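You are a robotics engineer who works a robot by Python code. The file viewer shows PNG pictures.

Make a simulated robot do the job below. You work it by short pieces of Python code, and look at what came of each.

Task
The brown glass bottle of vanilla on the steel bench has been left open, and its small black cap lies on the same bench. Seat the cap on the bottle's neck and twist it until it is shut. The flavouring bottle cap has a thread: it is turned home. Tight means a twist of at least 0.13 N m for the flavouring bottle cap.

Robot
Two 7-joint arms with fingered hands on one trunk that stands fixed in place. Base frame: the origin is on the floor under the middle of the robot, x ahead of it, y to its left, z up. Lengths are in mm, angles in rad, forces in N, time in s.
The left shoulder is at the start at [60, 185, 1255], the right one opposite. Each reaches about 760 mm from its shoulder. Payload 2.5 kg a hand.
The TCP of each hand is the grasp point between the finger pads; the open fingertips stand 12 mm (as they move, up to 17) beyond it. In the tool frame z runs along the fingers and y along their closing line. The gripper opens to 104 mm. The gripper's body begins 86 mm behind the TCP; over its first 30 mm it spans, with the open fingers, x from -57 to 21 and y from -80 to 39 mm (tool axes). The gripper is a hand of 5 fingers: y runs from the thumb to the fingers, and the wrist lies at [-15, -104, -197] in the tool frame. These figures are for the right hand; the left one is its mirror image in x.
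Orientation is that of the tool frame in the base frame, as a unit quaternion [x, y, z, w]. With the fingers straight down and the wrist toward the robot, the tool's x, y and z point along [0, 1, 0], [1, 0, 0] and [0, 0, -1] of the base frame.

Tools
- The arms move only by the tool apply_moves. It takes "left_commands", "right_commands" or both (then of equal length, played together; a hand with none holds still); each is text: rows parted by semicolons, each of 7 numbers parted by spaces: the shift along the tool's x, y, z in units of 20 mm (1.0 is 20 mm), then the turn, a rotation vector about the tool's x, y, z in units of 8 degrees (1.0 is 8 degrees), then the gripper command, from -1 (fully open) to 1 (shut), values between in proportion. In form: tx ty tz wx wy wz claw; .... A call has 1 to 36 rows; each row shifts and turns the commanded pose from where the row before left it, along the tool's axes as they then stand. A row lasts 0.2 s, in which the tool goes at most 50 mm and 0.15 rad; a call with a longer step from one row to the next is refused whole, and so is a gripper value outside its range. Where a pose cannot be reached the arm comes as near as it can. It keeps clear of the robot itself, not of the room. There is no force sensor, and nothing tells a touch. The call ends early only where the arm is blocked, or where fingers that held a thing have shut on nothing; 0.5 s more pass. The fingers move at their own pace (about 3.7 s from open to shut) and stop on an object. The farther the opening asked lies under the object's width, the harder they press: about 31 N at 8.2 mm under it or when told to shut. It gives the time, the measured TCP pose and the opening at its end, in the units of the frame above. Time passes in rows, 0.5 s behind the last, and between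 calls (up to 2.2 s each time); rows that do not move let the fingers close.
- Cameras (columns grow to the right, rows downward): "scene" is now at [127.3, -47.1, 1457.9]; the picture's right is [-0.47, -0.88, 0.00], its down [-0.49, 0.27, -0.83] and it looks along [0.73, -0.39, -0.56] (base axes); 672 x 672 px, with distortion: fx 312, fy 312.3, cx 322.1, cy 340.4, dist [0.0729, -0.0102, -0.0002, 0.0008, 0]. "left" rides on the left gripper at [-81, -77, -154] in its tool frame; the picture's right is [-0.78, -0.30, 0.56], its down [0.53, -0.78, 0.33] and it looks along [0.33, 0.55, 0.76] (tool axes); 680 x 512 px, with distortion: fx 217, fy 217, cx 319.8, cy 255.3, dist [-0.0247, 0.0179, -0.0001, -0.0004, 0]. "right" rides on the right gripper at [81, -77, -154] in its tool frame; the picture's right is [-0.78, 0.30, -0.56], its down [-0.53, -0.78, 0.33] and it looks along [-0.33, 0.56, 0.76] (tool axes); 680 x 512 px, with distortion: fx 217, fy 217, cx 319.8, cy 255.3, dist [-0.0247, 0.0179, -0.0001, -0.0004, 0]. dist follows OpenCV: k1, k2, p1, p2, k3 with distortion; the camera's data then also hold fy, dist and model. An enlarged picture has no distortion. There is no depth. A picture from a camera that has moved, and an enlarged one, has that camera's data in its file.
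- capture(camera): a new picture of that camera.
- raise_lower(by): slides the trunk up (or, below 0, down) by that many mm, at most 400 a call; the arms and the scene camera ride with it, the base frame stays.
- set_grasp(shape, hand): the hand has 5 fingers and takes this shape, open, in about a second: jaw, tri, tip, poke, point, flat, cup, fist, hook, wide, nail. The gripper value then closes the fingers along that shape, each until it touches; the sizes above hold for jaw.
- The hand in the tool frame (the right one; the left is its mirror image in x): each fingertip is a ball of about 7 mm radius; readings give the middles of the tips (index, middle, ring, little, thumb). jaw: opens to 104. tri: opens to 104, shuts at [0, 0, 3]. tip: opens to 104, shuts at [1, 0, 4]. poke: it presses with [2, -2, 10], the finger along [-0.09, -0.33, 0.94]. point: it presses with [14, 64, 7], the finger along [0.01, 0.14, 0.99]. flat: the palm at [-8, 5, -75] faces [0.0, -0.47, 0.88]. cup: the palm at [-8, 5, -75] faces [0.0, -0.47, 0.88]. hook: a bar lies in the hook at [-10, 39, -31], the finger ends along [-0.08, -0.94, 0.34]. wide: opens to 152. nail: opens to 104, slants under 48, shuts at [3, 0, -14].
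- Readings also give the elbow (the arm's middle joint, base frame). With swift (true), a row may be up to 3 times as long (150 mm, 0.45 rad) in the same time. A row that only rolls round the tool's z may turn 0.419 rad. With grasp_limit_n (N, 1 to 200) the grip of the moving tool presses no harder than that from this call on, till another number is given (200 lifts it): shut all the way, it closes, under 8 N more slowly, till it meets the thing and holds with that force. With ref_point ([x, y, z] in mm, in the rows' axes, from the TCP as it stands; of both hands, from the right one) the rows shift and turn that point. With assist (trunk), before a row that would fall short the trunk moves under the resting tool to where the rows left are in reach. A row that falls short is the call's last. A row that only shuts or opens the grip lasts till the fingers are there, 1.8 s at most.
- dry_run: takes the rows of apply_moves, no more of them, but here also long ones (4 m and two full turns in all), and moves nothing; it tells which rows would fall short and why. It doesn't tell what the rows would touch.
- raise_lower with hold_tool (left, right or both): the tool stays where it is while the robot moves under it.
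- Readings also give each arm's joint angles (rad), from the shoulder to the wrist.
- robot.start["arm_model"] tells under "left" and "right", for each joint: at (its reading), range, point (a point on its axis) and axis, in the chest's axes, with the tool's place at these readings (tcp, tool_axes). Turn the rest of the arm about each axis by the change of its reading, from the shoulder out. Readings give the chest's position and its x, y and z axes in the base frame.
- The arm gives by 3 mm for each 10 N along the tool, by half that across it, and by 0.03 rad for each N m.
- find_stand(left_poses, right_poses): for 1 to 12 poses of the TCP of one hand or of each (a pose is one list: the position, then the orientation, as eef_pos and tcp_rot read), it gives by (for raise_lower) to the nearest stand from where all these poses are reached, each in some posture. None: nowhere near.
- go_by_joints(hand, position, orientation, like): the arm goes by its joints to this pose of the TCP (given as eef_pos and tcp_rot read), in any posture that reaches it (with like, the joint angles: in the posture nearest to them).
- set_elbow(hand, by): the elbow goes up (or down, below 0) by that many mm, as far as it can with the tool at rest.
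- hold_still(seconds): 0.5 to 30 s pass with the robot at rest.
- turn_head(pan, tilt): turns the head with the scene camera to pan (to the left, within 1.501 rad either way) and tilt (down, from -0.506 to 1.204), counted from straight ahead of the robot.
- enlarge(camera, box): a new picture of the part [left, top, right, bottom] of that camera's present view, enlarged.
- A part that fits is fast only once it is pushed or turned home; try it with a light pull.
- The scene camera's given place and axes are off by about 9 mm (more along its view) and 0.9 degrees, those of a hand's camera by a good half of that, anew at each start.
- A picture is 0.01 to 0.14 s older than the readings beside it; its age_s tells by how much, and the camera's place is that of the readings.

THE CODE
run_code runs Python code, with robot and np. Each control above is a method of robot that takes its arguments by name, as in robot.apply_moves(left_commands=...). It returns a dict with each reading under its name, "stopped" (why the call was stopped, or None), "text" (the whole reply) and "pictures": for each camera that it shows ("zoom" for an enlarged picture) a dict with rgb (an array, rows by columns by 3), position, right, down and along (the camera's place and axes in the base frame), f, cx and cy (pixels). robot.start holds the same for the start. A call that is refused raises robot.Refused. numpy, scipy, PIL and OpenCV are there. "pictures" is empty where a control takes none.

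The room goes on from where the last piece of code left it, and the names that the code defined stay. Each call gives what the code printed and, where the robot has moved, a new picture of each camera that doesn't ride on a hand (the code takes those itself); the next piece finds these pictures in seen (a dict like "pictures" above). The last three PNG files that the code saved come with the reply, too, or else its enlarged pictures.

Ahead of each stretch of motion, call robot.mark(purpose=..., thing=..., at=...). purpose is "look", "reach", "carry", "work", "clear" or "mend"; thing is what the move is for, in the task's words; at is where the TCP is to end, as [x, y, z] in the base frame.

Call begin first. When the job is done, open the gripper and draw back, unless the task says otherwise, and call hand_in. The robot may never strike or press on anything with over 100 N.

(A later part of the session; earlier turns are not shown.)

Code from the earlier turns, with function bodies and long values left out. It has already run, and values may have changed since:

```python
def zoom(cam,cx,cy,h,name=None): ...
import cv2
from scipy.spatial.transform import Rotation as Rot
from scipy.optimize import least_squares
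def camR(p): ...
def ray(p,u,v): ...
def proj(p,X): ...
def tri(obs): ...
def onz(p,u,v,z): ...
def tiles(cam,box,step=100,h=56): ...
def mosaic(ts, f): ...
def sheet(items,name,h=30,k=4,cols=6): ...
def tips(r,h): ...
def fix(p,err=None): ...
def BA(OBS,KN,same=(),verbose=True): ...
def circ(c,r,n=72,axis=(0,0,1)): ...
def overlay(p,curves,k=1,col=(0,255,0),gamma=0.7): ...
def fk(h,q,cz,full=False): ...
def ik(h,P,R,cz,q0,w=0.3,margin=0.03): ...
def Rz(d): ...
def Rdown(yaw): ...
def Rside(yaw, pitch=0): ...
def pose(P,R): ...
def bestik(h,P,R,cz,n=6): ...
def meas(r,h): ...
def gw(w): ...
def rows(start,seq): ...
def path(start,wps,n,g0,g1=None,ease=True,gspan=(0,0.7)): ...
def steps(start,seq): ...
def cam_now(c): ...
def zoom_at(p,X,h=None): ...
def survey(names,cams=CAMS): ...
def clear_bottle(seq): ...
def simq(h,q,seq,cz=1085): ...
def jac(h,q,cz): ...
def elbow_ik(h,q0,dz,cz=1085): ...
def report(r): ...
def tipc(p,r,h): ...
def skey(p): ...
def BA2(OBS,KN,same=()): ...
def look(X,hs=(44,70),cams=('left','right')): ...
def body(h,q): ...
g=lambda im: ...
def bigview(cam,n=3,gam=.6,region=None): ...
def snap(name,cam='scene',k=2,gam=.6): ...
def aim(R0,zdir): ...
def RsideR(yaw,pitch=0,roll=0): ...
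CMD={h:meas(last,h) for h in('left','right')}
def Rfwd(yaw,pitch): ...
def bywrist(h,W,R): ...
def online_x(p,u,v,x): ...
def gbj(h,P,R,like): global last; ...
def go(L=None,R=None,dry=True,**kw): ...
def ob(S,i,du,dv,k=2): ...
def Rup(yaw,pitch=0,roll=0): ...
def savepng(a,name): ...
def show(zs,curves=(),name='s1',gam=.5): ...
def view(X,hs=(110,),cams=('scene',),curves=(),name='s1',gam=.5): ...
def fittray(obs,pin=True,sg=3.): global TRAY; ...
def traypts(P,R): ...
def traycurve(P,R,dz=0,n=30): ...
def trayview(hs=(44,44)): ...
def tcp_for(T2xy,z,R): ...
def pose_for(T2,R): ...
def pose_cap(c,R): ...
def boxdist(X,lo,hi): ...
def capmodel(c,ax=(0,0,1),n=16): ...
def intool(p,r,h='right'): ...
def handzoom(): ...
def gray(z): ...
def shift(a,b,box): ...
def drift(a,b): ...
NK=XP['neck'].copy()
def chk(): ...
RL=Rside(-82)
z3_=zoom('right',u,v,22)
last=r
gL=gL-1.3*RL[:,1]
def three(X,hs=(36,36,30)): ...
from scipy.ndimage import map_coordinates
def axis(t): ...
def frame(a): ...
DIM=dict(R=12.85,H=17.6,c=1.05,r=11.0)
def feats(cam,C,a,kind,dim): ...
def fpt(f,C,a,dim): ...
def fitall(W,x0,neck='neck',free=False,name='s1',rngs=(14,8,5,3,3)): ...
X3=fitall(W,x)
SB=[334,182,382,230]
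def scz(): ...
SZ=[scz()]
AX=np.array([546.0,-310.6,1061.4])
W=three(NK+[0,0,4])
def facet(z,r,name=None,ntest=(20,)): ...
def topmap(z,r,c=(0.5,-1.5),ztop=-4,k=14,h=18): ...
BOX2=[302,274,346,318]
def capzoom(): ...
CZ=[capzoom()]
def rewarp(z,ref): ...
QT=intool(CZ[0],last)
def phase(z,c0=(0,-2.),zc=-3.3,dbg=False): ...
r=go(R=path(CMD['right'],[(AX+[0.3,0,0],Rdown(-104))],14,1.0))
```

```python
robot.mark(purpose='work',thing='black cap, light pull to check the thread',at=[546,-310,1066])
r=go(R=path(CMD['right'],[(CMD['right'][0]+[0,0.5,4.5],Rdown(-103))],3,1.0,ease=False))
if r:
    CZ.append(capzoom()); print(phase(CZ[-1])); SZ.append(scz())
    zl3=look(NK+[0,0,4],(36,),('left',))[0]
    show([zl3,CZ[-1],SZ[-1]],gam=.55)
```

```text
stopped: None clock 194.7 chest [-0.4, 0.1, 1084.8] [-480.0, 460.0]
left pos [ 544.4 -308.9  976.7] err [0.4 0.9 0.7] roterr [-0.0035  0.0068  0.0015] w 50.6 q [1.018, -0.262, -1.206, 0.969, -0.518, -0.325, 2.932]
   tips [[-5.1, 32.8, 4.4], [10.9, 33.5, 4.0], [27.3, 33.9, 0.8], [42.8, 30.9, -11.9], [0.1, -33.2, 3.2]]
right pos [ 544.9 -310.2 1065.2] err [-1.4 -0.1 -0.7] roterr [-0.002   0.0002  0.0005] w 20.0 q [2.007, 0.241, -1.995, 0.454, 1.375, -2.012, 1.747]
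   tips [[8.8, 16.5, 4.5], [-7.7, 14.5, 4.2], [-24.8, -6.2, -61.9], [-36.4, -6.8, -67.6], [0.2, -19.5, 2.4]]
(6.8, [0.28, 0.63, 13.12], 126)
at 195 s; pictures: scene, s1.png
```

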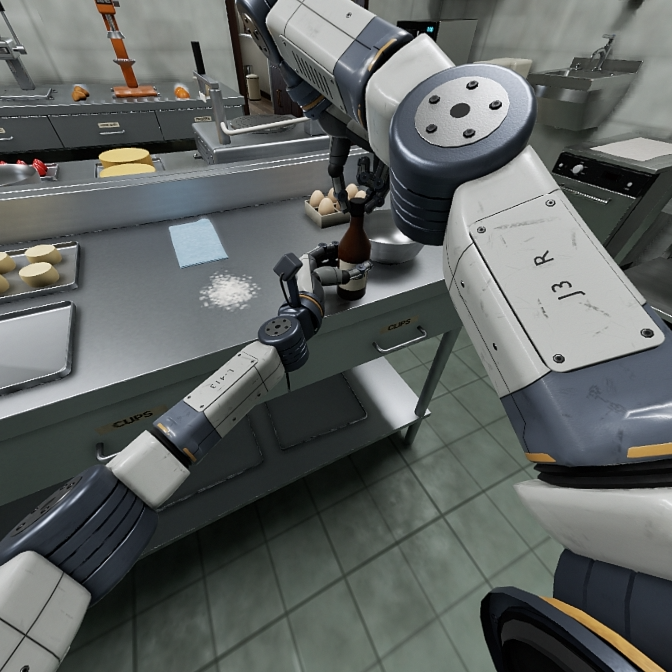

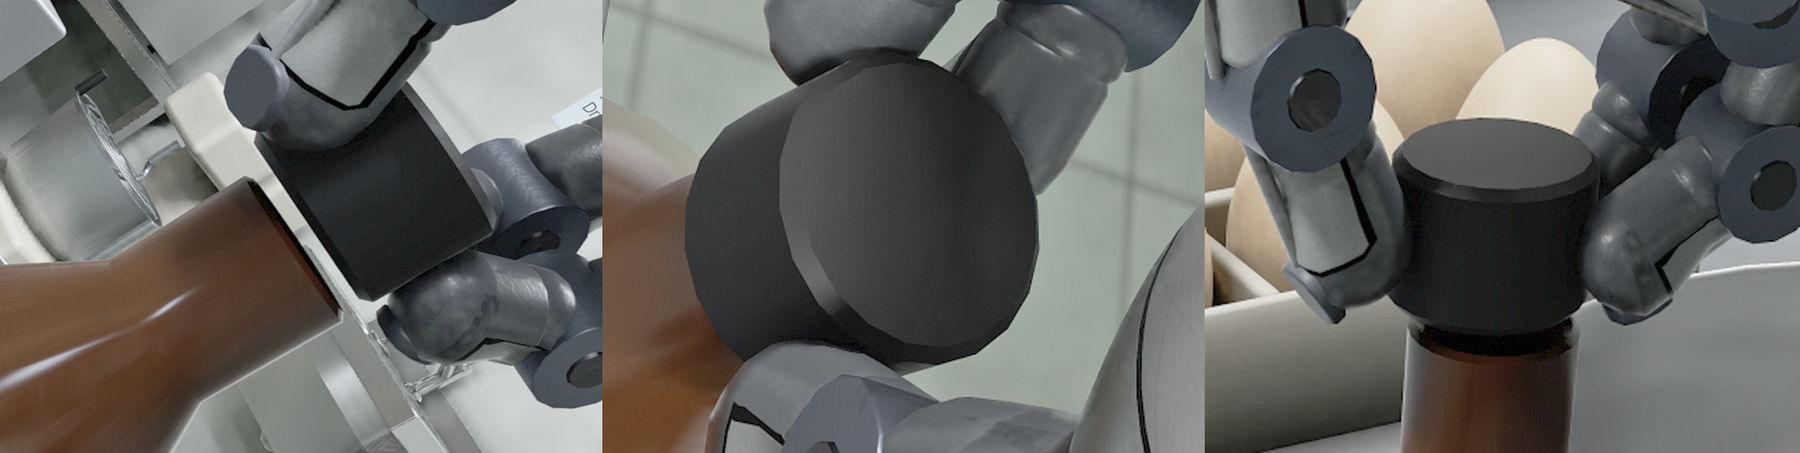

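```python
PSI=-48.; HO=np.array([595.,-85.,1068.])   # cap centre at the hand-over
def RLroll(roll): return Rz(PSI)@Rot.from_euler('x',roll,degrees=True).as_matrix()@Rside(0)
print(RLroll(90).round(2)[:,1],RLroll(-90).round(2)[:,1])
zL=RLroll(0)[:,2]; RH=Rdown(PSI+90)
qL=np.array(last['left_joint angles']); qR=np.array(last['right_joint angles'])
sA=path(CMD['left'],[(gL-90*RL[:,2],RL),((515,-100,1000),Rside(-72)),((500,30,1050),Rside(-55)),(HO-130*zL,RLroll(90))],26,-1)
sB=path(sA[-1][:2],[(HO-4*zL,RLroll(90))],5,-1)
sC=path(sB[-1][:2],[(HO-70*zL,RLroll(90))],3,-1)+path((HO-70*zL,RLroll(90)),[(HO-90*zL,RLroll(0)),(HO-70*zL,RLroll(-90))],30,-1)
sD=path(sC[-1][:2],[(HO-4*zL,RLroll(-90))],4,-1)
sE=path(sD[-1][:2],[(HO-90*zL,RLroll(-90)),((500,-20,1000),Rside(-75)),(gL-90*RL[:,2],RL),(gL,RL)],26,-1)
q=qL
for nm,sq in zip('ABCDE',(sA,sB,sC,sD,sE)):
    a=simq('left',q,sq); q=a[-1,:7]; print(nm,a[np.linspace(0,len(a)-1,min(5,len(a)//2)).astype(int)].round(2),np.abs(np.diff(a[:,:7],axis=0)).max().round(2))
sR=path(CMD['right'],[((548,-305,1095),Rdown(-80)),((575,-230,1100),Rdown(-25)),(HO+[0,0,4.5],RH)],26,1.0)
print(simq('right',qR,sR)[::5].round(2))
```

```text
[0. 0. 1.] [ 0.  0. -1.]
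A [[ 1.02 -0.25 -1.21  0.98 -0.51 -0.33  2.93  0.  ]
 [ 0.97  0.29 -1.27  1.67 -0.33 -0.56  2.87  0.  ]
 [ 0.95  0.84 -1.12  2.3  -0.21 -1.03  2.85  0.  ]
 [ 0.92  0.87 -1.24  2.08 -1.16 -0.78  2.79  0.  ]
 [ 1.05  0.85 -1.36  1.86 -1.77 -0.74  2.91  0.  ]] 0.17
B [[ 1.06  0.8  -1.36  1.81 -1.77 -0.73  2.91  0.  ]
 [ 1.24  0.39 -1.51  1.32 -1.74 -0.78  3.    0.  ]] 0.16
C [[ 1.23  0.46 -1.5   1.42 -1.72 -0.78  2.97  0.  ]
 [ 1.09  0.64 -1.4   1.78 -1.37 -0.81  2.8   0.  ]
 [ 1.01  0.52 -1.15  2.1  -0.34 -1.21  2.71  0.  ]
 [ 1.02  0.28 -0.68  2.    0.51 -1.56  3.    0.  ]
 [ 0.95 -0.07 -0.23  1.78  0.61 -1.8   3.    0.  ]] 0.14
D [[ 0.97 -0.09 -0.25  1.73  0.6  -1.77  3.    0.  ]
 [ 1.07 -0.16 -0.29  1.47  0.55 -1.61  2.96  0.  ]] 0.11
E [[ 1.06 -0.16 -0.29  1.49  0.55 -1.62  2.97  0.  ]
 [ 0.84  0.02 -0.28  1.99  0.59 -1.74  2.85  0.  ]
 [ 0.48  0.38 -0.5   2.16  0.41 -0.92  2.18  0.  ]
 [ 0.59  0.15 -0.77  1.71  0.23 -0.46  1.86  0.  ]
 [ 0.8  -0.4  -0.78  0.96 -0.12 -0.23  2.    0.  ]] 0.18
[[ 2.01  0.24 -2.    0.44  1.37 -2.01  1.73  0.  ]
 [ 2.14  0.41 -1.96  0.81  1.37 -1.91  1.58  0.  ]
 [ 2.19  0.56 -1.86  1.12  1.39 -1.63  1.19  0.  ]
 [ 2.12  0.59 -1.72  1.15  1.52 -1.39  0.67  0.  ]
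 [ 1.97  0.47 -1.56  0.97  1.74 -1.29  0.05  0.  ]
 [ 1.92  0.36 -1.49  0.81  1.83 -1.31 -0.24  0.  ]]
at 195 s; pictures: none, as the robot has not moved
```

```python
robot.mark(purpose='mend',thing='black cap, to be turned over',at=[float(x) for x in HO])
sL=[(gL,RL,gw(60)),(gL,RL,gw(80)),(gL,RL,gw(90)),(gL,RL,gw(90)),(gL,RL,gw(90))]+path(CMD['left'],[(gL-80*RL[:,2],RL),((515,-100,1000),Rside(-72)),((495,30,1062),Rside(-52))],18,gw(90))
sR=path(CMD['right'],[((547,-308,1092),Rdown(-85)),((570,-245,1100),Rdown(-28)),(HO+[0,0,4.5],RH)],28,1.0)
sL+=[sL[-1]]*5
print(steps(CMD['right'],sR),steps(CMD['left'],sL))
qa=simq('right',qR,sR); qb=simq('left',qL,sL)
dm=[round(np.linalg.norm(body('right',a[:7])[:,None]-body('left',b[:7])[None],axis=2).min()) for a,b in zip(qa,qb)]; print(dm)
if min(dm[8:])>85:
    r=go(sL,sR); chk()
    qL=np.array(last['left_joint angles'])
    for dz in(-50,-100,-150): print(elbow_ik('left',qL,dz))
```

```text
(np.float64(16.8), np.float64(0.126)) (np.float64(28.2), np.float64(0.06))
[91, 94, 98, 105, 112, 116, 118, 122, 123, 123, 125, 128, 134, 142, 150, 156, 162, 168, 173, 176, 176, 174, 170, 165, 161, 154, 150, 149]
stopped: None clock 200.8 chest [-0.3, 0.1, 1085.1] [-480.0, 460.0]
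left pos [ 495.3   32.4 1059.9] err [ 0.3  2.4 -2.1] roterr [-0.0032  0.0063 -0.0027] w 90.8 q [0.735, 0.689, -0.845, 2.344, -0.138, -1.122, 2.599]
   tips [[-5.3, 51.3, 3.8], [11.1, 51.4, 4.9], [27.0, 52.4, -0.4], [41.4, 50.4, -15.8], [-0.1, -52.9, 2.8]]
right pos [ 593.4  -85.9 1071.5] err [-1.6 -0.9 -1. ] roterr [-0.002   0.0053 -0.0001] w 19.0 q [1.908, 0.361, -1.47, 0.817, 1.81, -1.321, -0.234]
   tips [[9.6, 16.8, 3.0], [-7.7, 14.5, 4.2], [-24.8, -6.2, -61.9], [-36.4, -6.8, -67.6], [0.8, -18.4, 3.1]]
w 19.0 [[9.6, 16.8, 3.0], [-7.7, 14.5, 4.2], [0.8, -18.4, 3.1]]
{'capL': (4.0, -11.3, 0.79), 'capR': (-2.0, -5.3, 0.77), 'index': (0.0, 2.0, 0.8), 'mid': (-3.0, -0.7, 0.73), 'thumb': (-2.7, 1.3, 0.7)}
(array([ 0.52364753,  0.48918782, -0.60188085,  2.34401125, -0.10439222, -1.08842804,  2.29408786]), array([196.11195139, 301.86980416, 882.2807059 ]))
(array([ 0.29574849,  0.02725706, -0.29748834,  2.34399982, -0.01377588, -1.05589997,  1.69208385]), array([157.01049176, 186.50670356, 832.2807059 ]))
(array([ 0.2677619 , -0.07057363, -0.25060563,  2.3440433 ,  0.00603312, -1.05484872,  1.57141733]), array([149.85967193, 161.02567873, 830.77402212]))
at 201 s; pictures: scene, 653_zoom.png
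```

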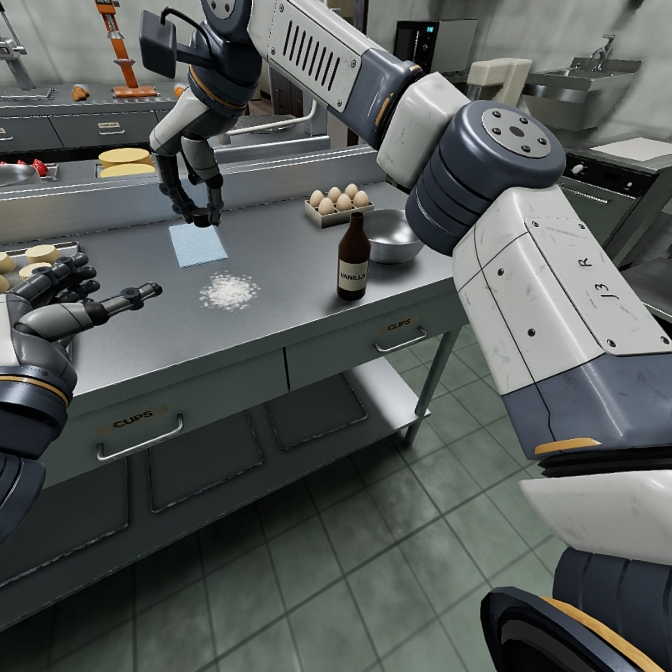

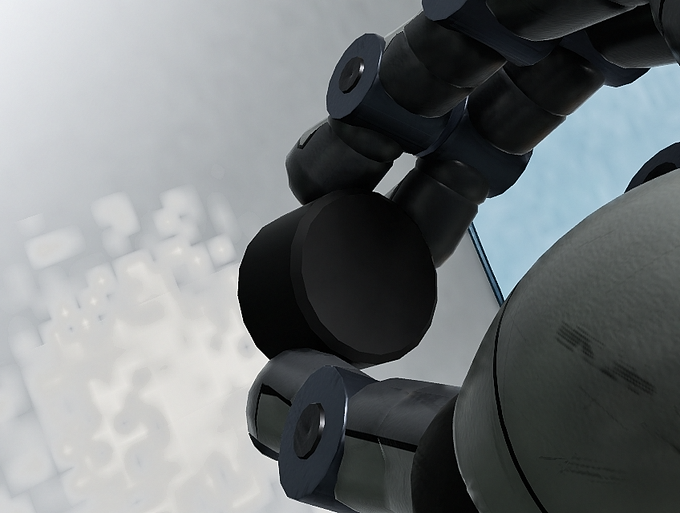

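```python
def flipseq(sg):
    A=path(CMD['left'],[(HO-75*zL,RLroll(90*sg))],15,-1)
    B=path(A[-1][:2],[(HO-4*zL,RLroll(90*sg))],3,-1)
    Cc=path(B[-1][:2],[(HO-60*zL,RLroll(90*sg))],2,-1)+path((HO-60*zL,RLroll(90*sg)),[(HO-75*zL,RLroll(0)),(HO-60*zL,RLroll(-90*sg))],28,-1)
    D=path(Cc[-1][:2],[(HO-4*zL,RLroll(-90*sg))],3,-1)
    E=path(D[-1][:2],[(HO-90*zL,RLroll(-90*sg)),((500,-20,1020),Rside(-75)),(gL-90*RL[:,2],RL),(gL,RL)],26,-1)
    return A,B,Cc,D,E
for dz in(0,-80):
    for sg in(1,-1):
        q=elbow_ik('left',qL,dz)[0]; print('elbow',dz,'first',sg)
        for nm,sq in zip('ABCDE',flipseq(sg)):
            a=simq('left',q,sq); q=a[-1,:7]
            if nm in 'BDE': print(' ',nm,a[-1].round(2),'q7max',a[:,6].max().round(2))
            if nm=='C': print('  C mid',a[16].round(2),a[:,7].max().round(1),np.abs(np.diff(a[:,:7],axis=0)).max().round(2))
for sg in(1,-1):
    A,B,Cc,D,E=flipseq(sg); sq=A[2::3]+B[-1:]+Cc[1::2]+D[-1:]+E[1::2]
    print(sg,len(sq),robot.dry_run(left_commands=rows(CMD['left'],sq))['text'].split('\n')[0])
```

```text
elbow 0 first 1
  B [ 1.24  0.39 -1.51  1.32 -1.74 -0.78  3.    0.  ] q7max 3.0
  C mid [ 1.01  0.41 -1.04  2.06 -0.12 -1.31  2.75  0.  ] 0.0 0.15
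  D [ 1.07 -0.16 -0.3   1.47  0.55 -1.61  2.97  0.  ] q7max 2.99
  E [ 0.8  -0.4  -0.78  0.96 -0.12 -0.23  2.    0.  ] q7max 3.0
elbow 0 first -1
  B [ 1.06 -0.17 -0.29  1.47  0.54 -1.61  2.96  0.  ] q7max 2.99
  C mid [ 0.86  0.39 -0.98  2.03 -0.39 -1.13  2.53  0.  ] 0.0 0.17
  D [ 1.24  0.39 -1.51  1.32 -1.74 -0.78  3.    0.  ] q7max 3.0
  E [ 1.04 -0.26 -1.25  0.96 -0.54 -0.33  3.    0.  ] q7max 3.0
elbow -80 first 1
  B [ 0.64 -0.13 -0.25  1.32 -0.91  0.53  1.23  0.  ] q7max 1.37
  C mid [ 0.46 -0.25 -0.4   2.06 -0.3  -1.11  1.82  0.  ] 0.0 0.15
  D [ 1.03 -0.4  -0.03  1.47  0.26 -1.71  2.74  0.  ] q7max 2.74
  E [ 0.8  -0.4  -0.78  0.96 -0.12 -0.23  2.    0.  ] q7max 2.73
elbow -80 first -1
  B [ 1.03 -0.4  -0.03  1.47  0.26 -1.71  2.74  0.  ] q7max 2.74
  C mid [ 0.65  0.22 -0.74  2.04 -0.41 -1.02  2.24  0.  ] 0.0 0.25
  D [ 1.24  0.39 -1.51  1.32 -1.74 -0.78  3.    0.  ] q7max 3.0
  E [ 1.04 -0.26 -1.25  0.96 -0.54 -0.33  3.    0.  ] q7max 3.0
1 35 left hand would fall short: row 34 (row 34: the arm would meet the robot's body; short by 8.0 mm and 0.0 rad; another posture of the arm reaches the last pose; with assist the robot looks for a place from which the rows are in reach)
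-1 35 every row is in reach
at 201 s; pictures: scene
```

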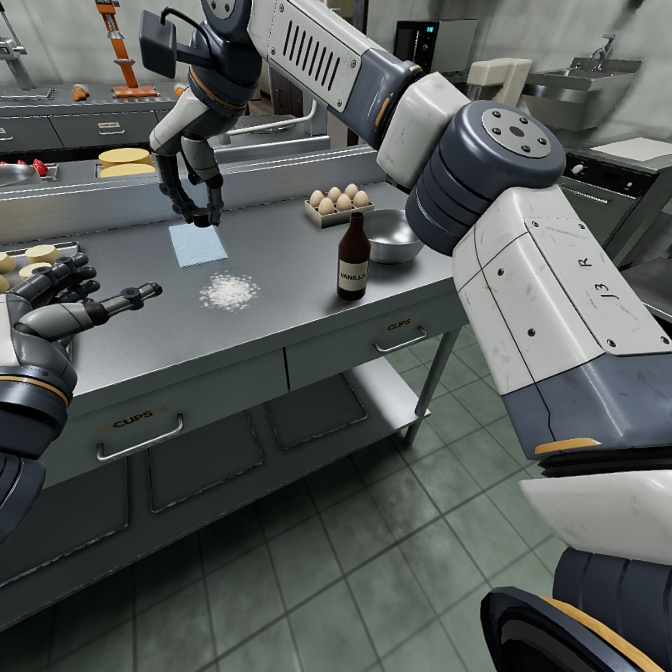

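```python
last=robot.set_grasp(shape='tip',hand='left')
RU=RLroll(-90)
r=go(L=path(CMD['left'],[(HO-45*zL,RU)],16,-1,gw(38))); chk()
PR_,RR_=meas(last,'right'); capC=PR_+RR_@[0.5,0.6,4.7]; print('cap centre',capC)
def two(X,hs=(44,44,36)):
    W=three(X,hs); return W
W=two(capC-15*zL)
savepng(np.hstack([overlay(z,[circ(capC+[0,0,9],11.8,16),circ(capC-[0,0,9],11.8,16)]+[tipc(z,last,'left')[j] for j in(0,2)],gamma=.55)[(80 if z['cam']=='scene' else 0):][:512,40:640] for z in W]),'s1')
```

```text
stopped: None clock 205.2 chest [-0.3, 0.1, 1084.5] [-480.0, 460.0]
left pos [ 566.1  -49.5 1067. ] err [ 1.2  2.1 -1. ] roterr [-0.001   0.0026 -0.0046] w 37.0 q [1.002, -0.073, -0.283, 1.665, 0.625, -1.712, 3.009]
   tips [[-0.1, 26.3, 4.1], [9.1, -4.0, -47.1], [25.7, -7.0, -56.1], [35.3, -7.3, -62.7], [-0.1, -26.8, 2.3]]
right pos [ 593.5  -85.8 1071.7] err [-1.5 -0.8 -0.8] roterr [ 0.0008  0.0018 -0.0028] w 19.6 q [1.927, 0.361, -1.511, 0.813, 1.848, -1.307, -0.239]
   tips [[9.7, 16.9, 3.5], [-7.7, 14.5, 4.2], [-24.8, -6.2, -61.9], [-36.4, -6.8, -67.6], [0.7, -18.6, 3.2]]
w 19.6 [[9.7, 16.9, 3.5], [-7.7, 14.5, 4.2], [0.7, -18.6, 3.2]]
{'capL': (0.7, -2.3, 1.0), 'capR': (0.7, -2.0, 1.0), 'index': (-2.3, -3.7, 0.99), 'mid': (0.7, -2.3, 0.96), 'thumb': (2.7, -1.0, 0.99)}
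cap centre [ 593.60486703  -85.0234236  1067.00043279]
at 205 s; pictures: scene, s1.png
```

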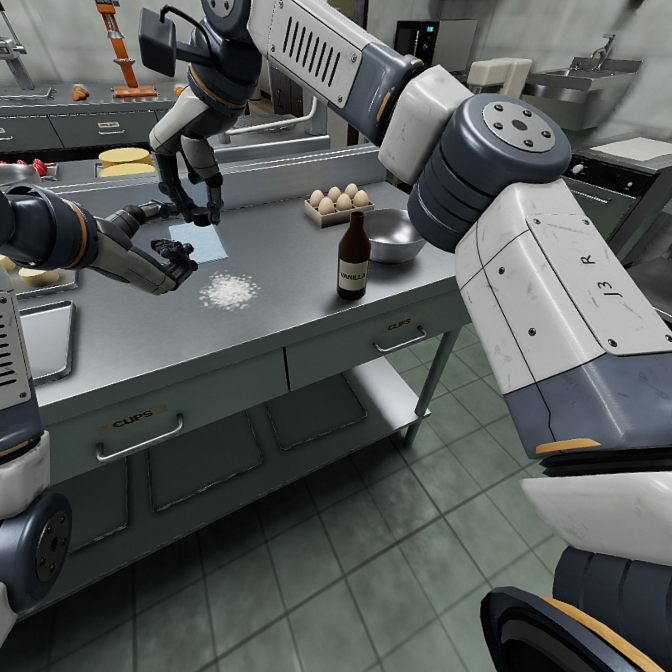

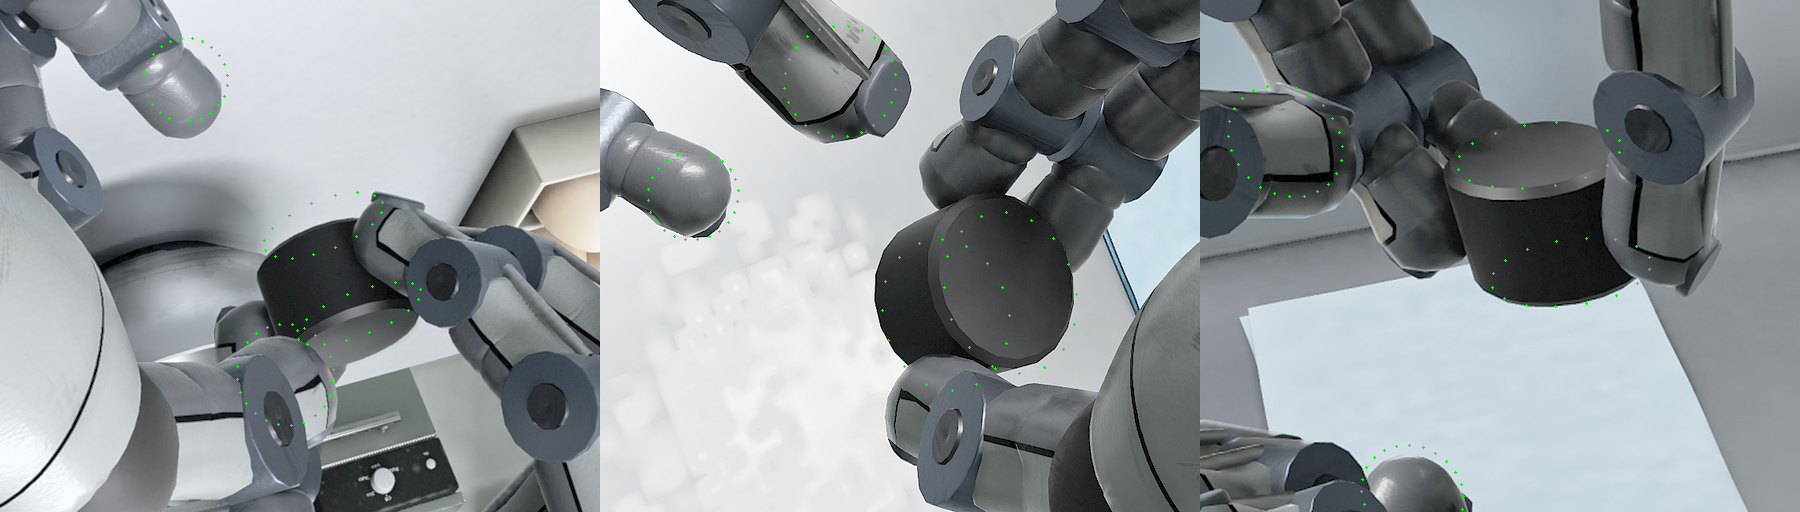

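```python
def rel_fit(W,known,unk,X0):
    """known: [(cam i, X, u, v)], unk: [(cam i, offset, u, v)] -> position of unknown, per-camera image offsets absorbed"""
    def res(x):
        r=[]
        for i,X,u,v in known: r+=list((proj(fix(W[i]),X)[0]+x[3+2*i:5+2*i]-(u,v))/4)
        for i,o,u,v in unk: r+=list((proj(fix(W[i]),x[:3]+o)[0]+x[3+2*i:5+2*i]-(u,v))/3)
        return np.r_[r,x[3:]/15]
    so=least_squares(res,np.r_[X0,np.zeros(6)]); print('res',so.fun.round(1)); return so.x[:3]
tl=tips(last,'left'); up9=np.array([0,0,9.])
cc=rel_fit(W,[(0,tl[0],222,98),(0,tl[4],327,390),(1,tl[0],129,192),(1,tl[4],285,85),(2,tl[0],251,580),(2,tl[4],135,235)],[(0,up9,389,336),(1,up9,445,281),(2,up9,372,235)],capC)
PL,RLm=meas(last,'left'); print(cc,RLm.T@(cc-PL))
dL=RLm@(RLm.T@(cc-PL)-[0,-0.3,3.5]); print(dL)
r=go(L=path(CMD['left'],[(CMD['left'][0]+dL-25*zL,RU),(CMD['left'][0]+dL,RU)],8,gw(38),gw(33))); chk()
W=two(cc)
def showL(W,c): savepng(np.hstack([overlay(z,[circ(c+[0,0,9],11.8,16)]+[tipc(z,last,'left')[j] for j in(0,2)],gamma=.55)[(80 if z['cam']=='scene' else 0):][:512,40:640] for z in W]),'s1')
showL(W,cc)
```

```text
res [ 0.3 -0.9 -1.1 -0.3  1.1  0.7 -1.1 -1.1  1.5  0.5 -1.3 -1.5  0.6  0.7 -0.   0.3 -0.2  0.7 -0.2  1.   0.  -0.   0.3  0.5]
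[ 591.47606595  -83.32201769 1068.87584394] [ 3.58545136 -1.90881008 42.12948347]
[ 23.04525061 -31.21061901   1.57937014]
stopped: None clock 207.3 chest [-0.2, 0.5, 1086.1] [-480.0, 460.0]
left pos [ 588.7  -81.2 1066.9] err [ 0.8  1.6 -2.7] roterr [ 0.0021  0.0023 -0.0033] w 33.7 q [1.07, -0.127, -0.333, 1.491, 0.59, -1.602, 3.002]
   tips [[-0.4, 22.5, 3.7], [9.1, -4.0, -47.1], [24.8, -7.0, -55.2], [36.6, -8.3, -60.8], [-0.8, -23.9, 3.2]]
right pos [ 594.4  -87.1 1073.5] err [-0.6 -2.1  1. ] roterr [-0.001   0.0026 -0.0001] w 18.9 q [1.925, 0.363, -1.511, 0.819, 1.847, -1.304, -0.237]
   tips [[9.7, 16.9, 3.5], [-7.7, 14.5, 4.2], [-24.8, -6.2, -61.9], [-36.4, -6.8, -67.6], [0.9, -18.9, 3.1]]
w 18.9 [[9.7, 16.9, 3.5], [-7.7, 14.5, 4.2], [0.9, -18.9, 3.1]]
{'capL': (-2.7, 4.0, 0.79), 'capR': (-9.7, 11.0, 0.75), 'index': (14.0, 25.0, 0.24), 'mid': (14.0, -15.3, 0.62), 'thumb': (-2.7, -2.0, 0.88)}
at 207 s; pictures: scene, s1.png
```

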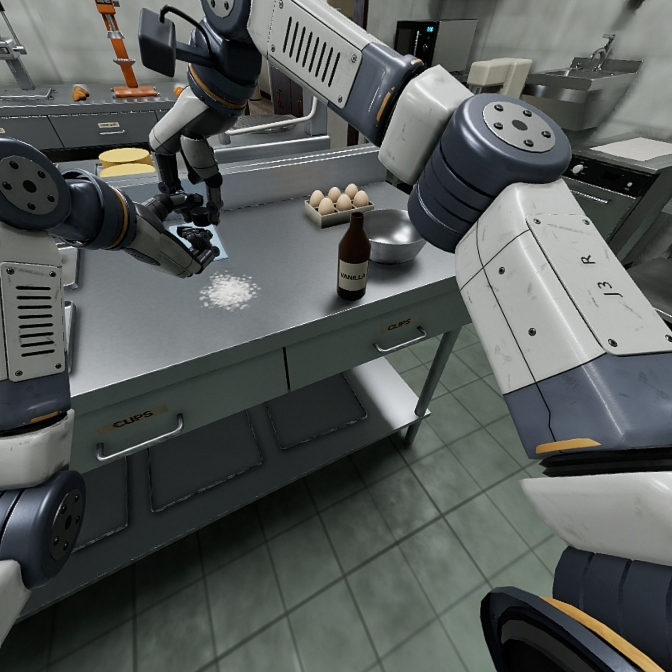

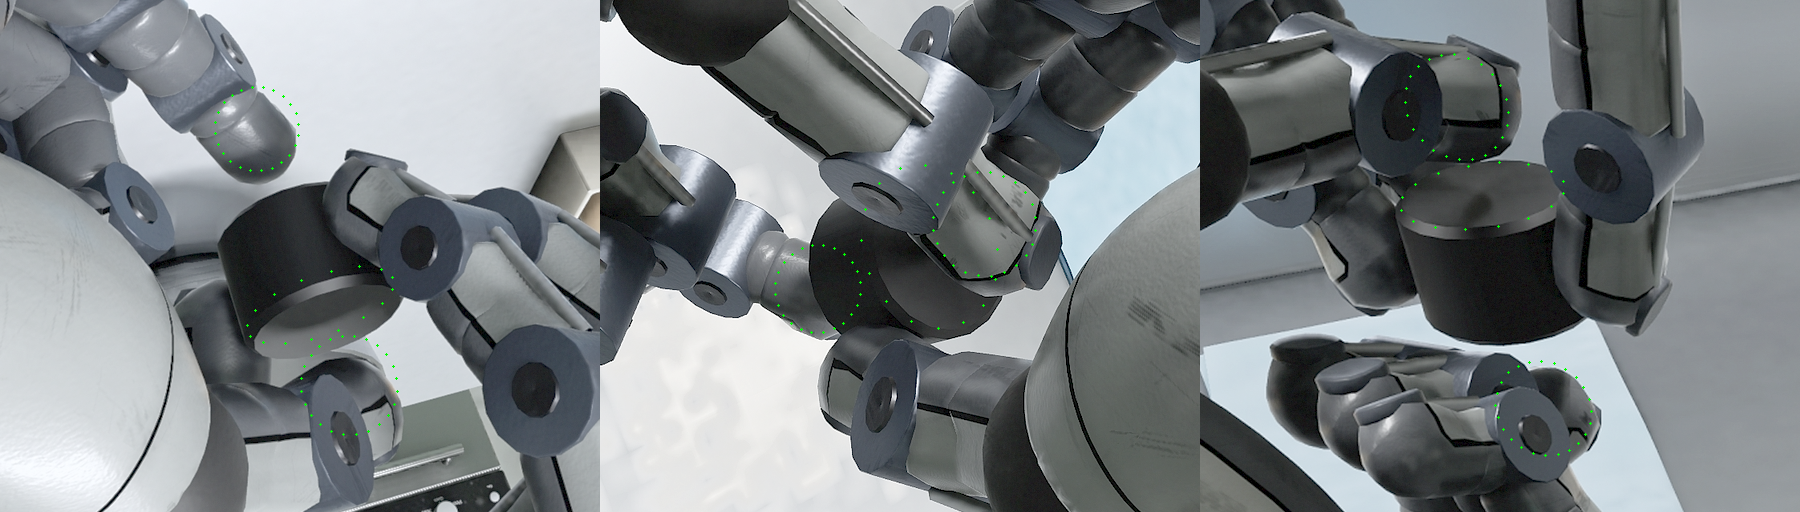

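```python
P=CMD['left'][0]+[0,0.7,0]
r=go(L=[(P,RU,gw(33)),(P,RU,1.0),(P,RU,1.0)],grasp_limit_n=4)
W=two(cc); showL(W,cc)
```

```text
stopped: None clock 209.1 chest [-0.2, 0.5, 1086.1] [-480.0, 460.0]
left pos [ 588.4  -81.5 1068.6] err [ 0.5  0.6 -1. ] roterr [ 0.0003  0.0031 -0.0041] w 13.0 q [1.07, -0.127, -0.332, 1.491, 0.592, -1.604, 3.002]
   tips [[-1.1, 12.8, 4.1], [9.2, -4.0, -52.9], [25.1, -7.7, -60.9], [35.8, -8.4, -66.6], [0.0, -16.5, 2.4]]
right pos [ 594.4  -87.  1073.2] err [-0.6 -2.   0.7] roterr [-0.001   0.0026 -0.0001] w 18.8 q [1.925, 0.363, -1.511, 0.819, 1.847, -1.304, -0.237]
   tips [[9.7, 16.9, 3.5], [-7.7, 14.5, 4.2], [-24.8, -6.2, -61.9], [-36.4, -6.8, -67.6], [0.9, -18.9, 3.1]]
at 209 s; pictures: scene, s1.png
```

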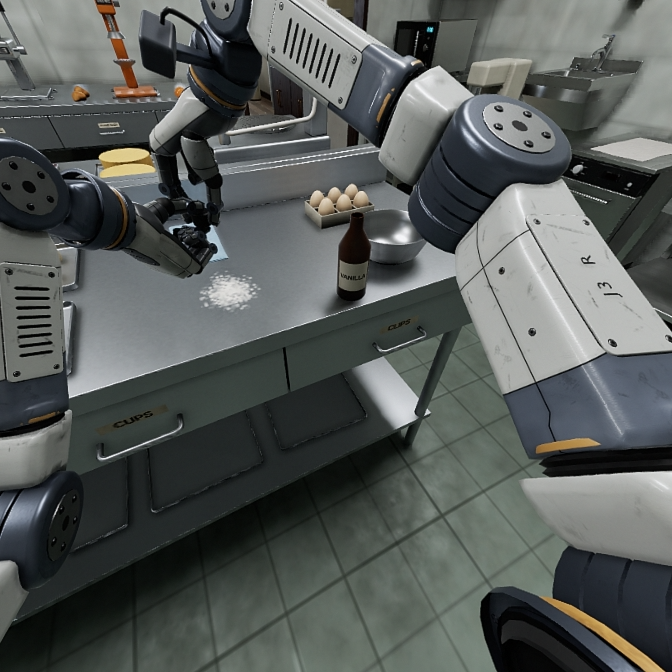

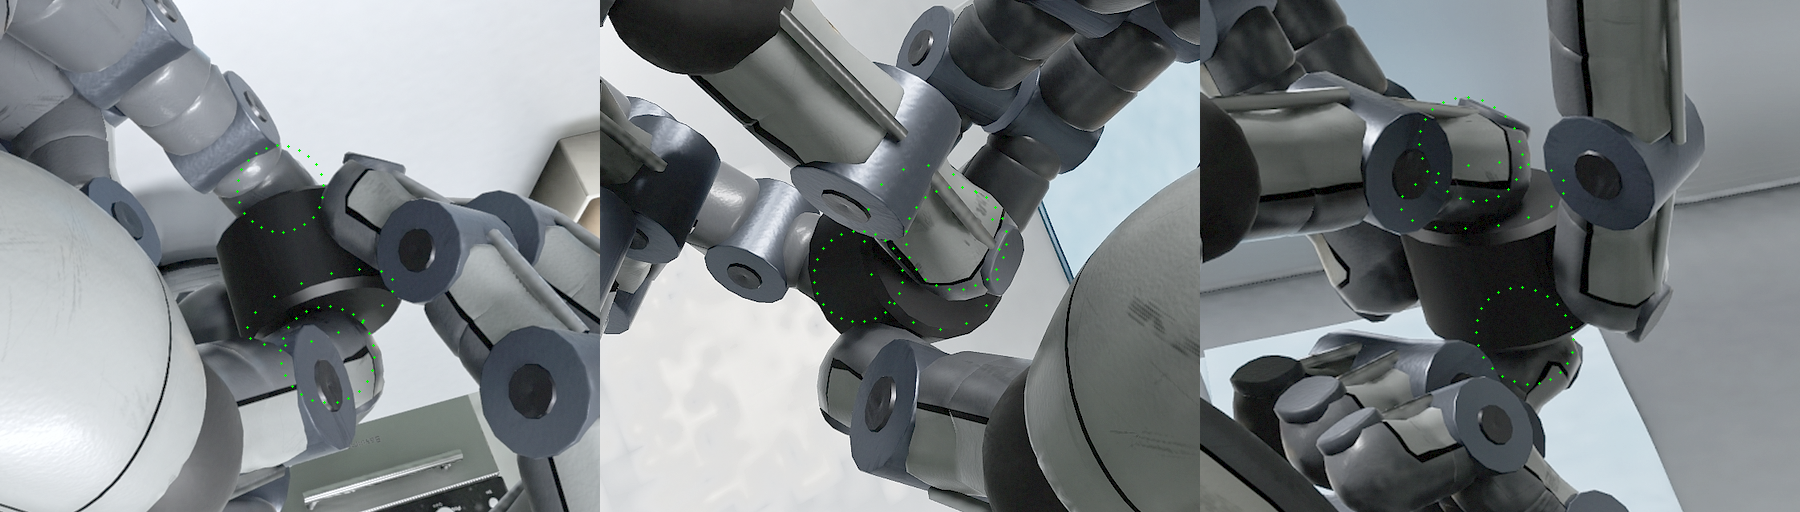

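```python
r=go(R=[(CMD['right'][0],RH,gw(46))]*2)
W=two(cc); showL(W,cc)
```

```text
stopped: None clock 210.4 chest [-0.2, 0.5, 1086.1] [-480.0, 460.0]
left pos [ 588.4  -81.4 1068.6] err [ 0.5  0.7 -1. ] roterr [ 0.0008  0.0018 -0.0028] w 13.7 q [1.07, -0.127, -0.332, 1.492, 0.592, -1.604, 3.002]
   tips [[-1.1, 12.8, 4.1], [9.4, -3.8, -55.0], [24.5, -7.3, -62.8], [36.2, -7.3, -66.7], [0.0, -16.5, 2.4]]
right pos [ 594.4  -87.2 1073. ] err [-0.6 -2.2  0.5] roterr [ 0.0016  0.0037 -0.0009] w 45.3 q [1.923, 0.365, -1.511, 0.819, 1.847, -1.304, -0.237]
   tips [[8.6, 29.5, 3.9], [-7.3, 30.8, 4.4], [-25.1, -6.7, -56.0], [-35.8, -7.7, -62.1], [-0.4, -31.2, 4.2]]
at 210 s; pictures: scene, s1.png
```

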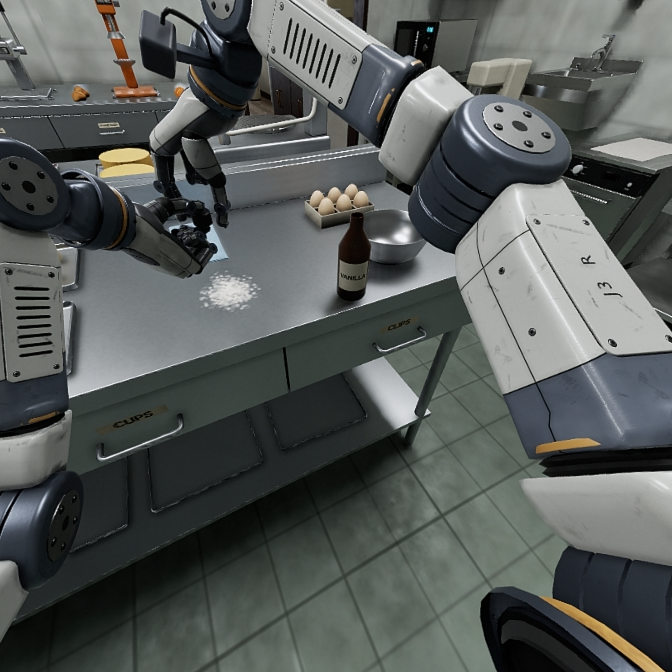

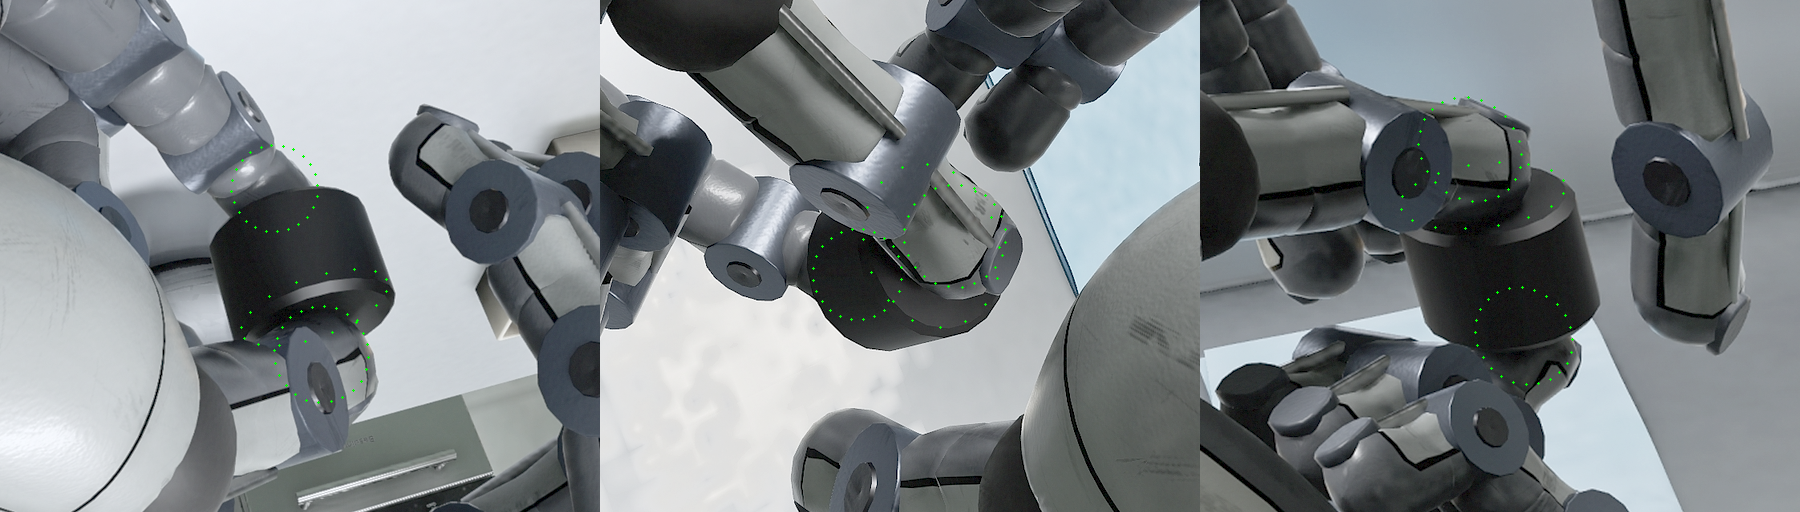

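```python
W_before=W; P=CMD['left'][0].copy(); RDn=RLroll(90)
sL=path(CMD['left'],[(P-40*zL,RU),(P-62*zL,RLroll(-60)),(P-70*zL,RLroll(0)),(P-62*zL,RLroll(60)),(P-42*zL+[0,0,1],RDn)],36,1.0)
print(steps(CMD['left'],sL))
r=go(L=sL)
if r:
    tl=tips(last,'left'); c2=(tl[0]+tl[4])/2; print(c2)
    W=two(c2+15*zL); showL(W,c2)
```

```text
(np.float64(12.9), np.float64(0.123))
stopped: None clock 217.7 chest [0.2, 0.1, 1085.8] [-480.0, 460.0]
left pos [ 561.   -49.  1070.3] err [ 1.2  1.9 -0.3] roterr [-0.0075  0.0077 -0.0028] w 12.0 q [1.114, 0.553, -1.354, 1.562, -1.778, -0.696, 2.932]
   tips [[-1.1, 12.8, 4.1], [9.4, -3.8, -55.0], [25.7, -5.9, -63.5], [36.9, -6.9, -68.1], [0.0, -16.5, 2.4]]
right pos [ 594.4  -87.1 1073. ] err [-0.6 -2.1  0.5] roterr [0.0016 0.0037 0.0017] w 45.3 q [1.925, 0.363, -1.511, 0.817, 1.847, -1.306, -0.237]
   tips [[8.6, 29.5, 3.9], [-7.3, 30.8, 4.4], [-25.1, -6.7, -56.0], [-35.8, -7.7, -62.1], [-0.4, -31.2, 4.2]]
[ 562.74400377  -51.80193478 1068.45741694]
at 218 s; pictures: scene, s1.png
```

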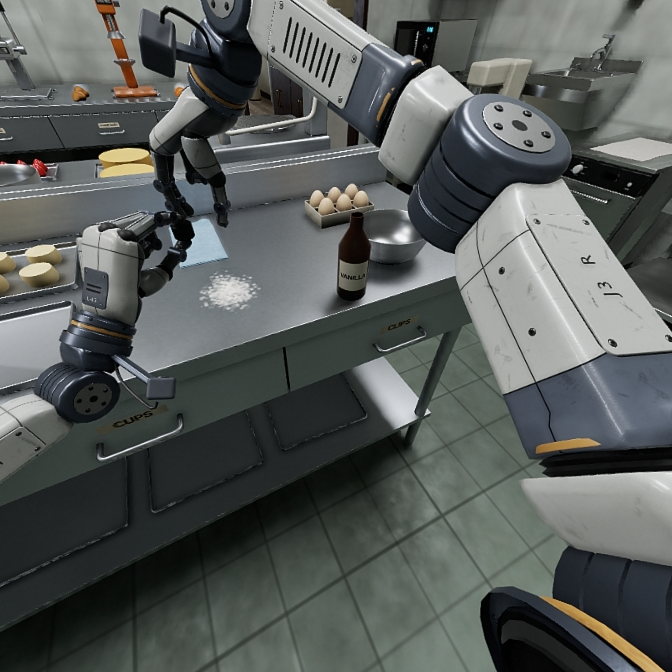

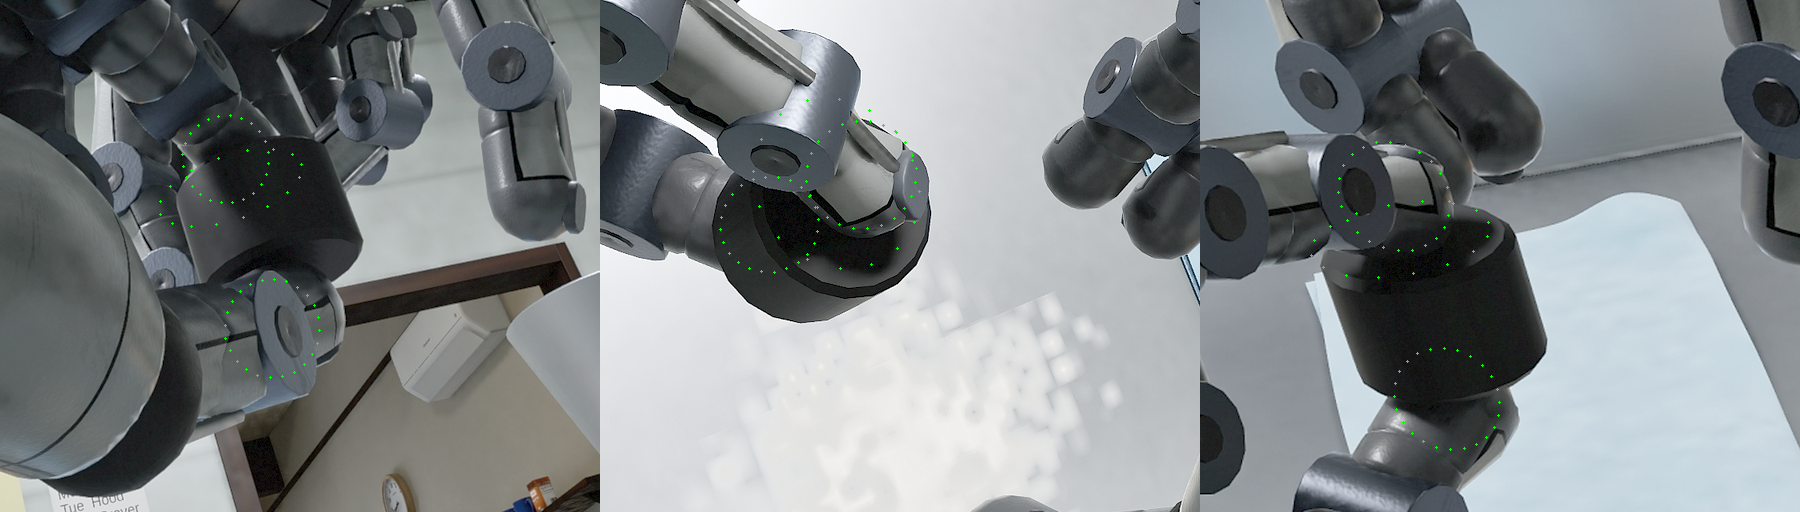

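```python
def samepose(z,ref): 
    q=dict(z); q.update({k:ref[k] for k in('position','right','down','along')}); return q
def fitcap(W,C0,t0=(0,0),name='s1',rngs=(16,10,6,4,3),of0=None):
    Q=[fix(z) for z in W]; I=[cv2.GaussianBlur(((z['rgb']/255)**.5).astype(np.float32),(0,0),1.0) for z in W]; n_=len(W)
    x=np.r_[C0,t0,np.zeros(2*n_) if of0 is None else of0]
    for rg in rngs:
        C,a,of=x[:3],axis(x[3:5]),x[5:].reshape(-1,2); M=[]
        for i,q in enumerate(Q):
            for f in feats(q['position'],C,a,'cap',DIM):
                X,T=fpt(f,C,a,DIM); uv=proj(q,[X,X+.1*T]); t=uv[1]-uv[0]; t/=np.linalg.norm(t); n=np.array([-t[1],t[0]]); p=uv[0]+of[i]
                ss=np.arange(-rg-1,rg+1.01,.5); pts=p+np.outer(ss,n)
                if pts.min()<1 or pts[:,0].max()>I[i].shape[1]-2 or pts[:,1].max()>I[i].shape[0]-2: continue
                pr=np.mean([np.stack([map_coordinates(I[i][...,c],(pts+k*t).T[::-1],order=1) for c in range(3)],1) for k in(-2,0,2)],0)
                gr=np.linalg.norm(pr[4:]-pr[:-4],axis=1); j=(gr*np.exp(-(ss[2:-2]/rg)**2)).argmax()
                if gr[j]>0.015: M.append((i,f,p+ss[2+j]*n,n,min(1,gr[j]/.15)))
        def res(x):
            r=[]
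            for i in range(n_):
                m=[k for k in M if k[0]==i]; X=np.array([fpt(k[1],x[:3],axis(x[3:5]),DIM)[0] for k in m])
                r+=list(((proj(Q[i],X)+x[5+2*i:7+2*i]-[k[2] for k in m])*[k[3] for k in m]).sum(1)*[k[4] for k in m])
            return np.r_[r,np.tile(x[5:]/12,6)]
        x=least_squares(res,x,loss='cauchy',f_scale=max(1,rg/4),x_scale=np.r_[1,1,1,.05,.05,[8]*2*n_],max_nfev=12).x
    ims=[]
    for i,q in enumerate(Q):
        im=(255*(W[i]['rgb']/255)**.55).astype(np.uint8)
        for k in M:
            if k[0]==i:
                u,v=proj(q,fpt(k[1],x[:3],axis(x[3:5]),DIM)[0])[0]+x[5+2*i:7+2*i]; cv2.circle(im,(int(round(u)),int(round(v))),1,(0,255,0),-1)
        ims.append(im[(80 if W[i]['cam']=='scene' else 0):][:512,60:620])
    print('centre',(x[:3]-9*axis(x[3:5])).round(2),'tilt',np.degrees(x[3:5]).round(1),'offs',x[5:].round(1))
    return x,np.hstack(ims)
Wb=W_before[1:]; Wn=[samepose(a,b) for a,b in zip(W[1:],Wb)]
xb,i1=fitcap(Wb,tri([(fix(Wb[0]),378,250),(fix(Wb[1]),326,281)])[0])
xn,i2=fitcap(Wn,tri([(fix(Wn[0]),282,207),(fix(Wn[1]),256,320)])[0])
savepng(np.hstack([i1[60:440,100:460],i1[60:440,660:1020],i2[60:440,40:400],i2[60:440,620:980]]),'s1')
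```

```text
centre [ 591.97  -83.46 1068.88] tilt [-2.  -0.2] offs [ 5.5  0.3 -0.1  4.9]
centre [ 561.86  -53.61 1069.94] tilt [-1.6  0. ] offs [7.1 6.2 1.9 8.3]
at 218 s; pictures: s1.png
```

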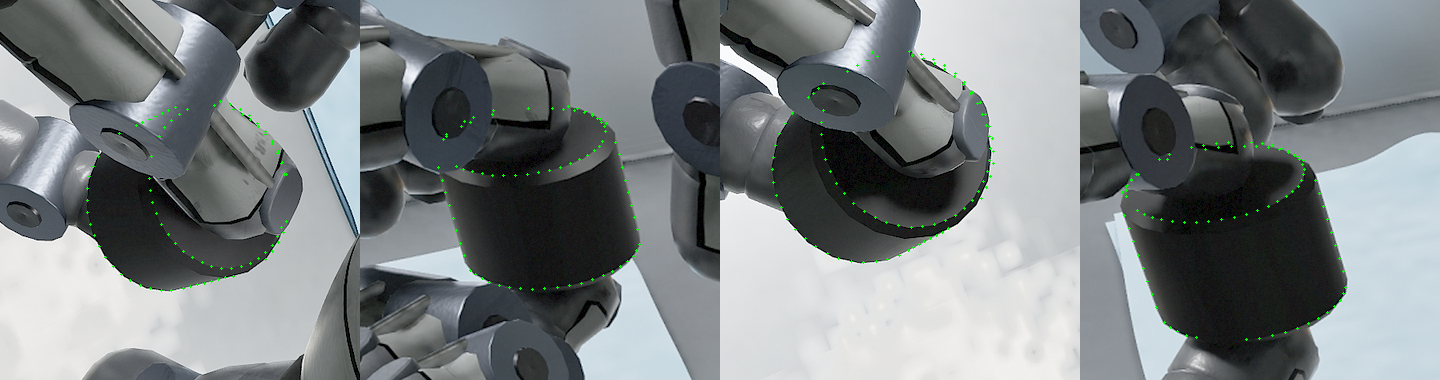

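```python
d=(xb[:3]-9*axis(xb[3:5]))-(xn[:3]-9*axis(xn[3:5]))+[0,0,0.5]
r=go(L=path(CMD['left'],[(CMD['left'][0]+d,RDn)],8,1.0))
W=two(cc); Wn=[samepose(a,b) for a,b in zip(W[1:],Wb)]
xn,i2=fitcap(Wn,xb[:3],xn[3:5],of0=xb[5:])
savepng(np.hstack([g(W[0]['rgb'])[:512,60:620],i2]),'s1')
for i in range(2): print(proj(fix(Wb[i]),xb[:3])[0]+xb[5+2*i:7+2*i]-[Wb[i]['cx'],Wb[i]['cy']],proj(fix(Wn[i]),xn[:3])[0]+xn[5+2*i:7+2*i]-[Wn[i]['cx'],Wn[i]['cy']],Wb[i]['f'],Wn[i]['f'])
```

```text
stopped: None clock 219.7 chest [1.4, -1.2, 1085.4] [-480.0, 460.0]
left pos [ 590.5  -78.8 1068.3] err [ 0.6  1.9 -1.7] roterr [-0.0075  0.0077 -0.0028] w 12.0 q [1.19, 0.4, -1.424, 1.34, -1.792, -0.737, 3.009]
   tips [[-1.1, 12.8, 4.1], [9.4, -3.8, -55.0], [25.7, -5.9, -63.5], [36.9, -6.9, -68.1], [0.0, -16.5, 2.4]]
right pos [ 594.4  -87.1 1073.2] err [-0.6 -2.1  0.7] roterr [0.0016 0.0037 0.0017] w 45.3 q [1.923, 0.363, -1.511, 0.819, 1.847, -1.304, -0.237]
   tips [[8.6, 29.5, 3.9], [-7.3, 30.8, 4.4], [-25.1, -6.7, -56.0], [-35.8, -7.7, -62.1], [-0.4, -31.2, 4.2]]
centre [ 592.01  -84.06 1068.3 ] tilt [-1.4  0.3] offs [ 4.6 -0.1  0.3  6.7]
[ 29.86636993 219.56156252] [ 28.87405955 222.93607978] 1260.6 1260.6
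[-1142.64106735 -1206.12483738] [-1137.73822006 -1201.45922568] 2972.1 2972.1
at 220 s; pictures: scene, s1.png
```

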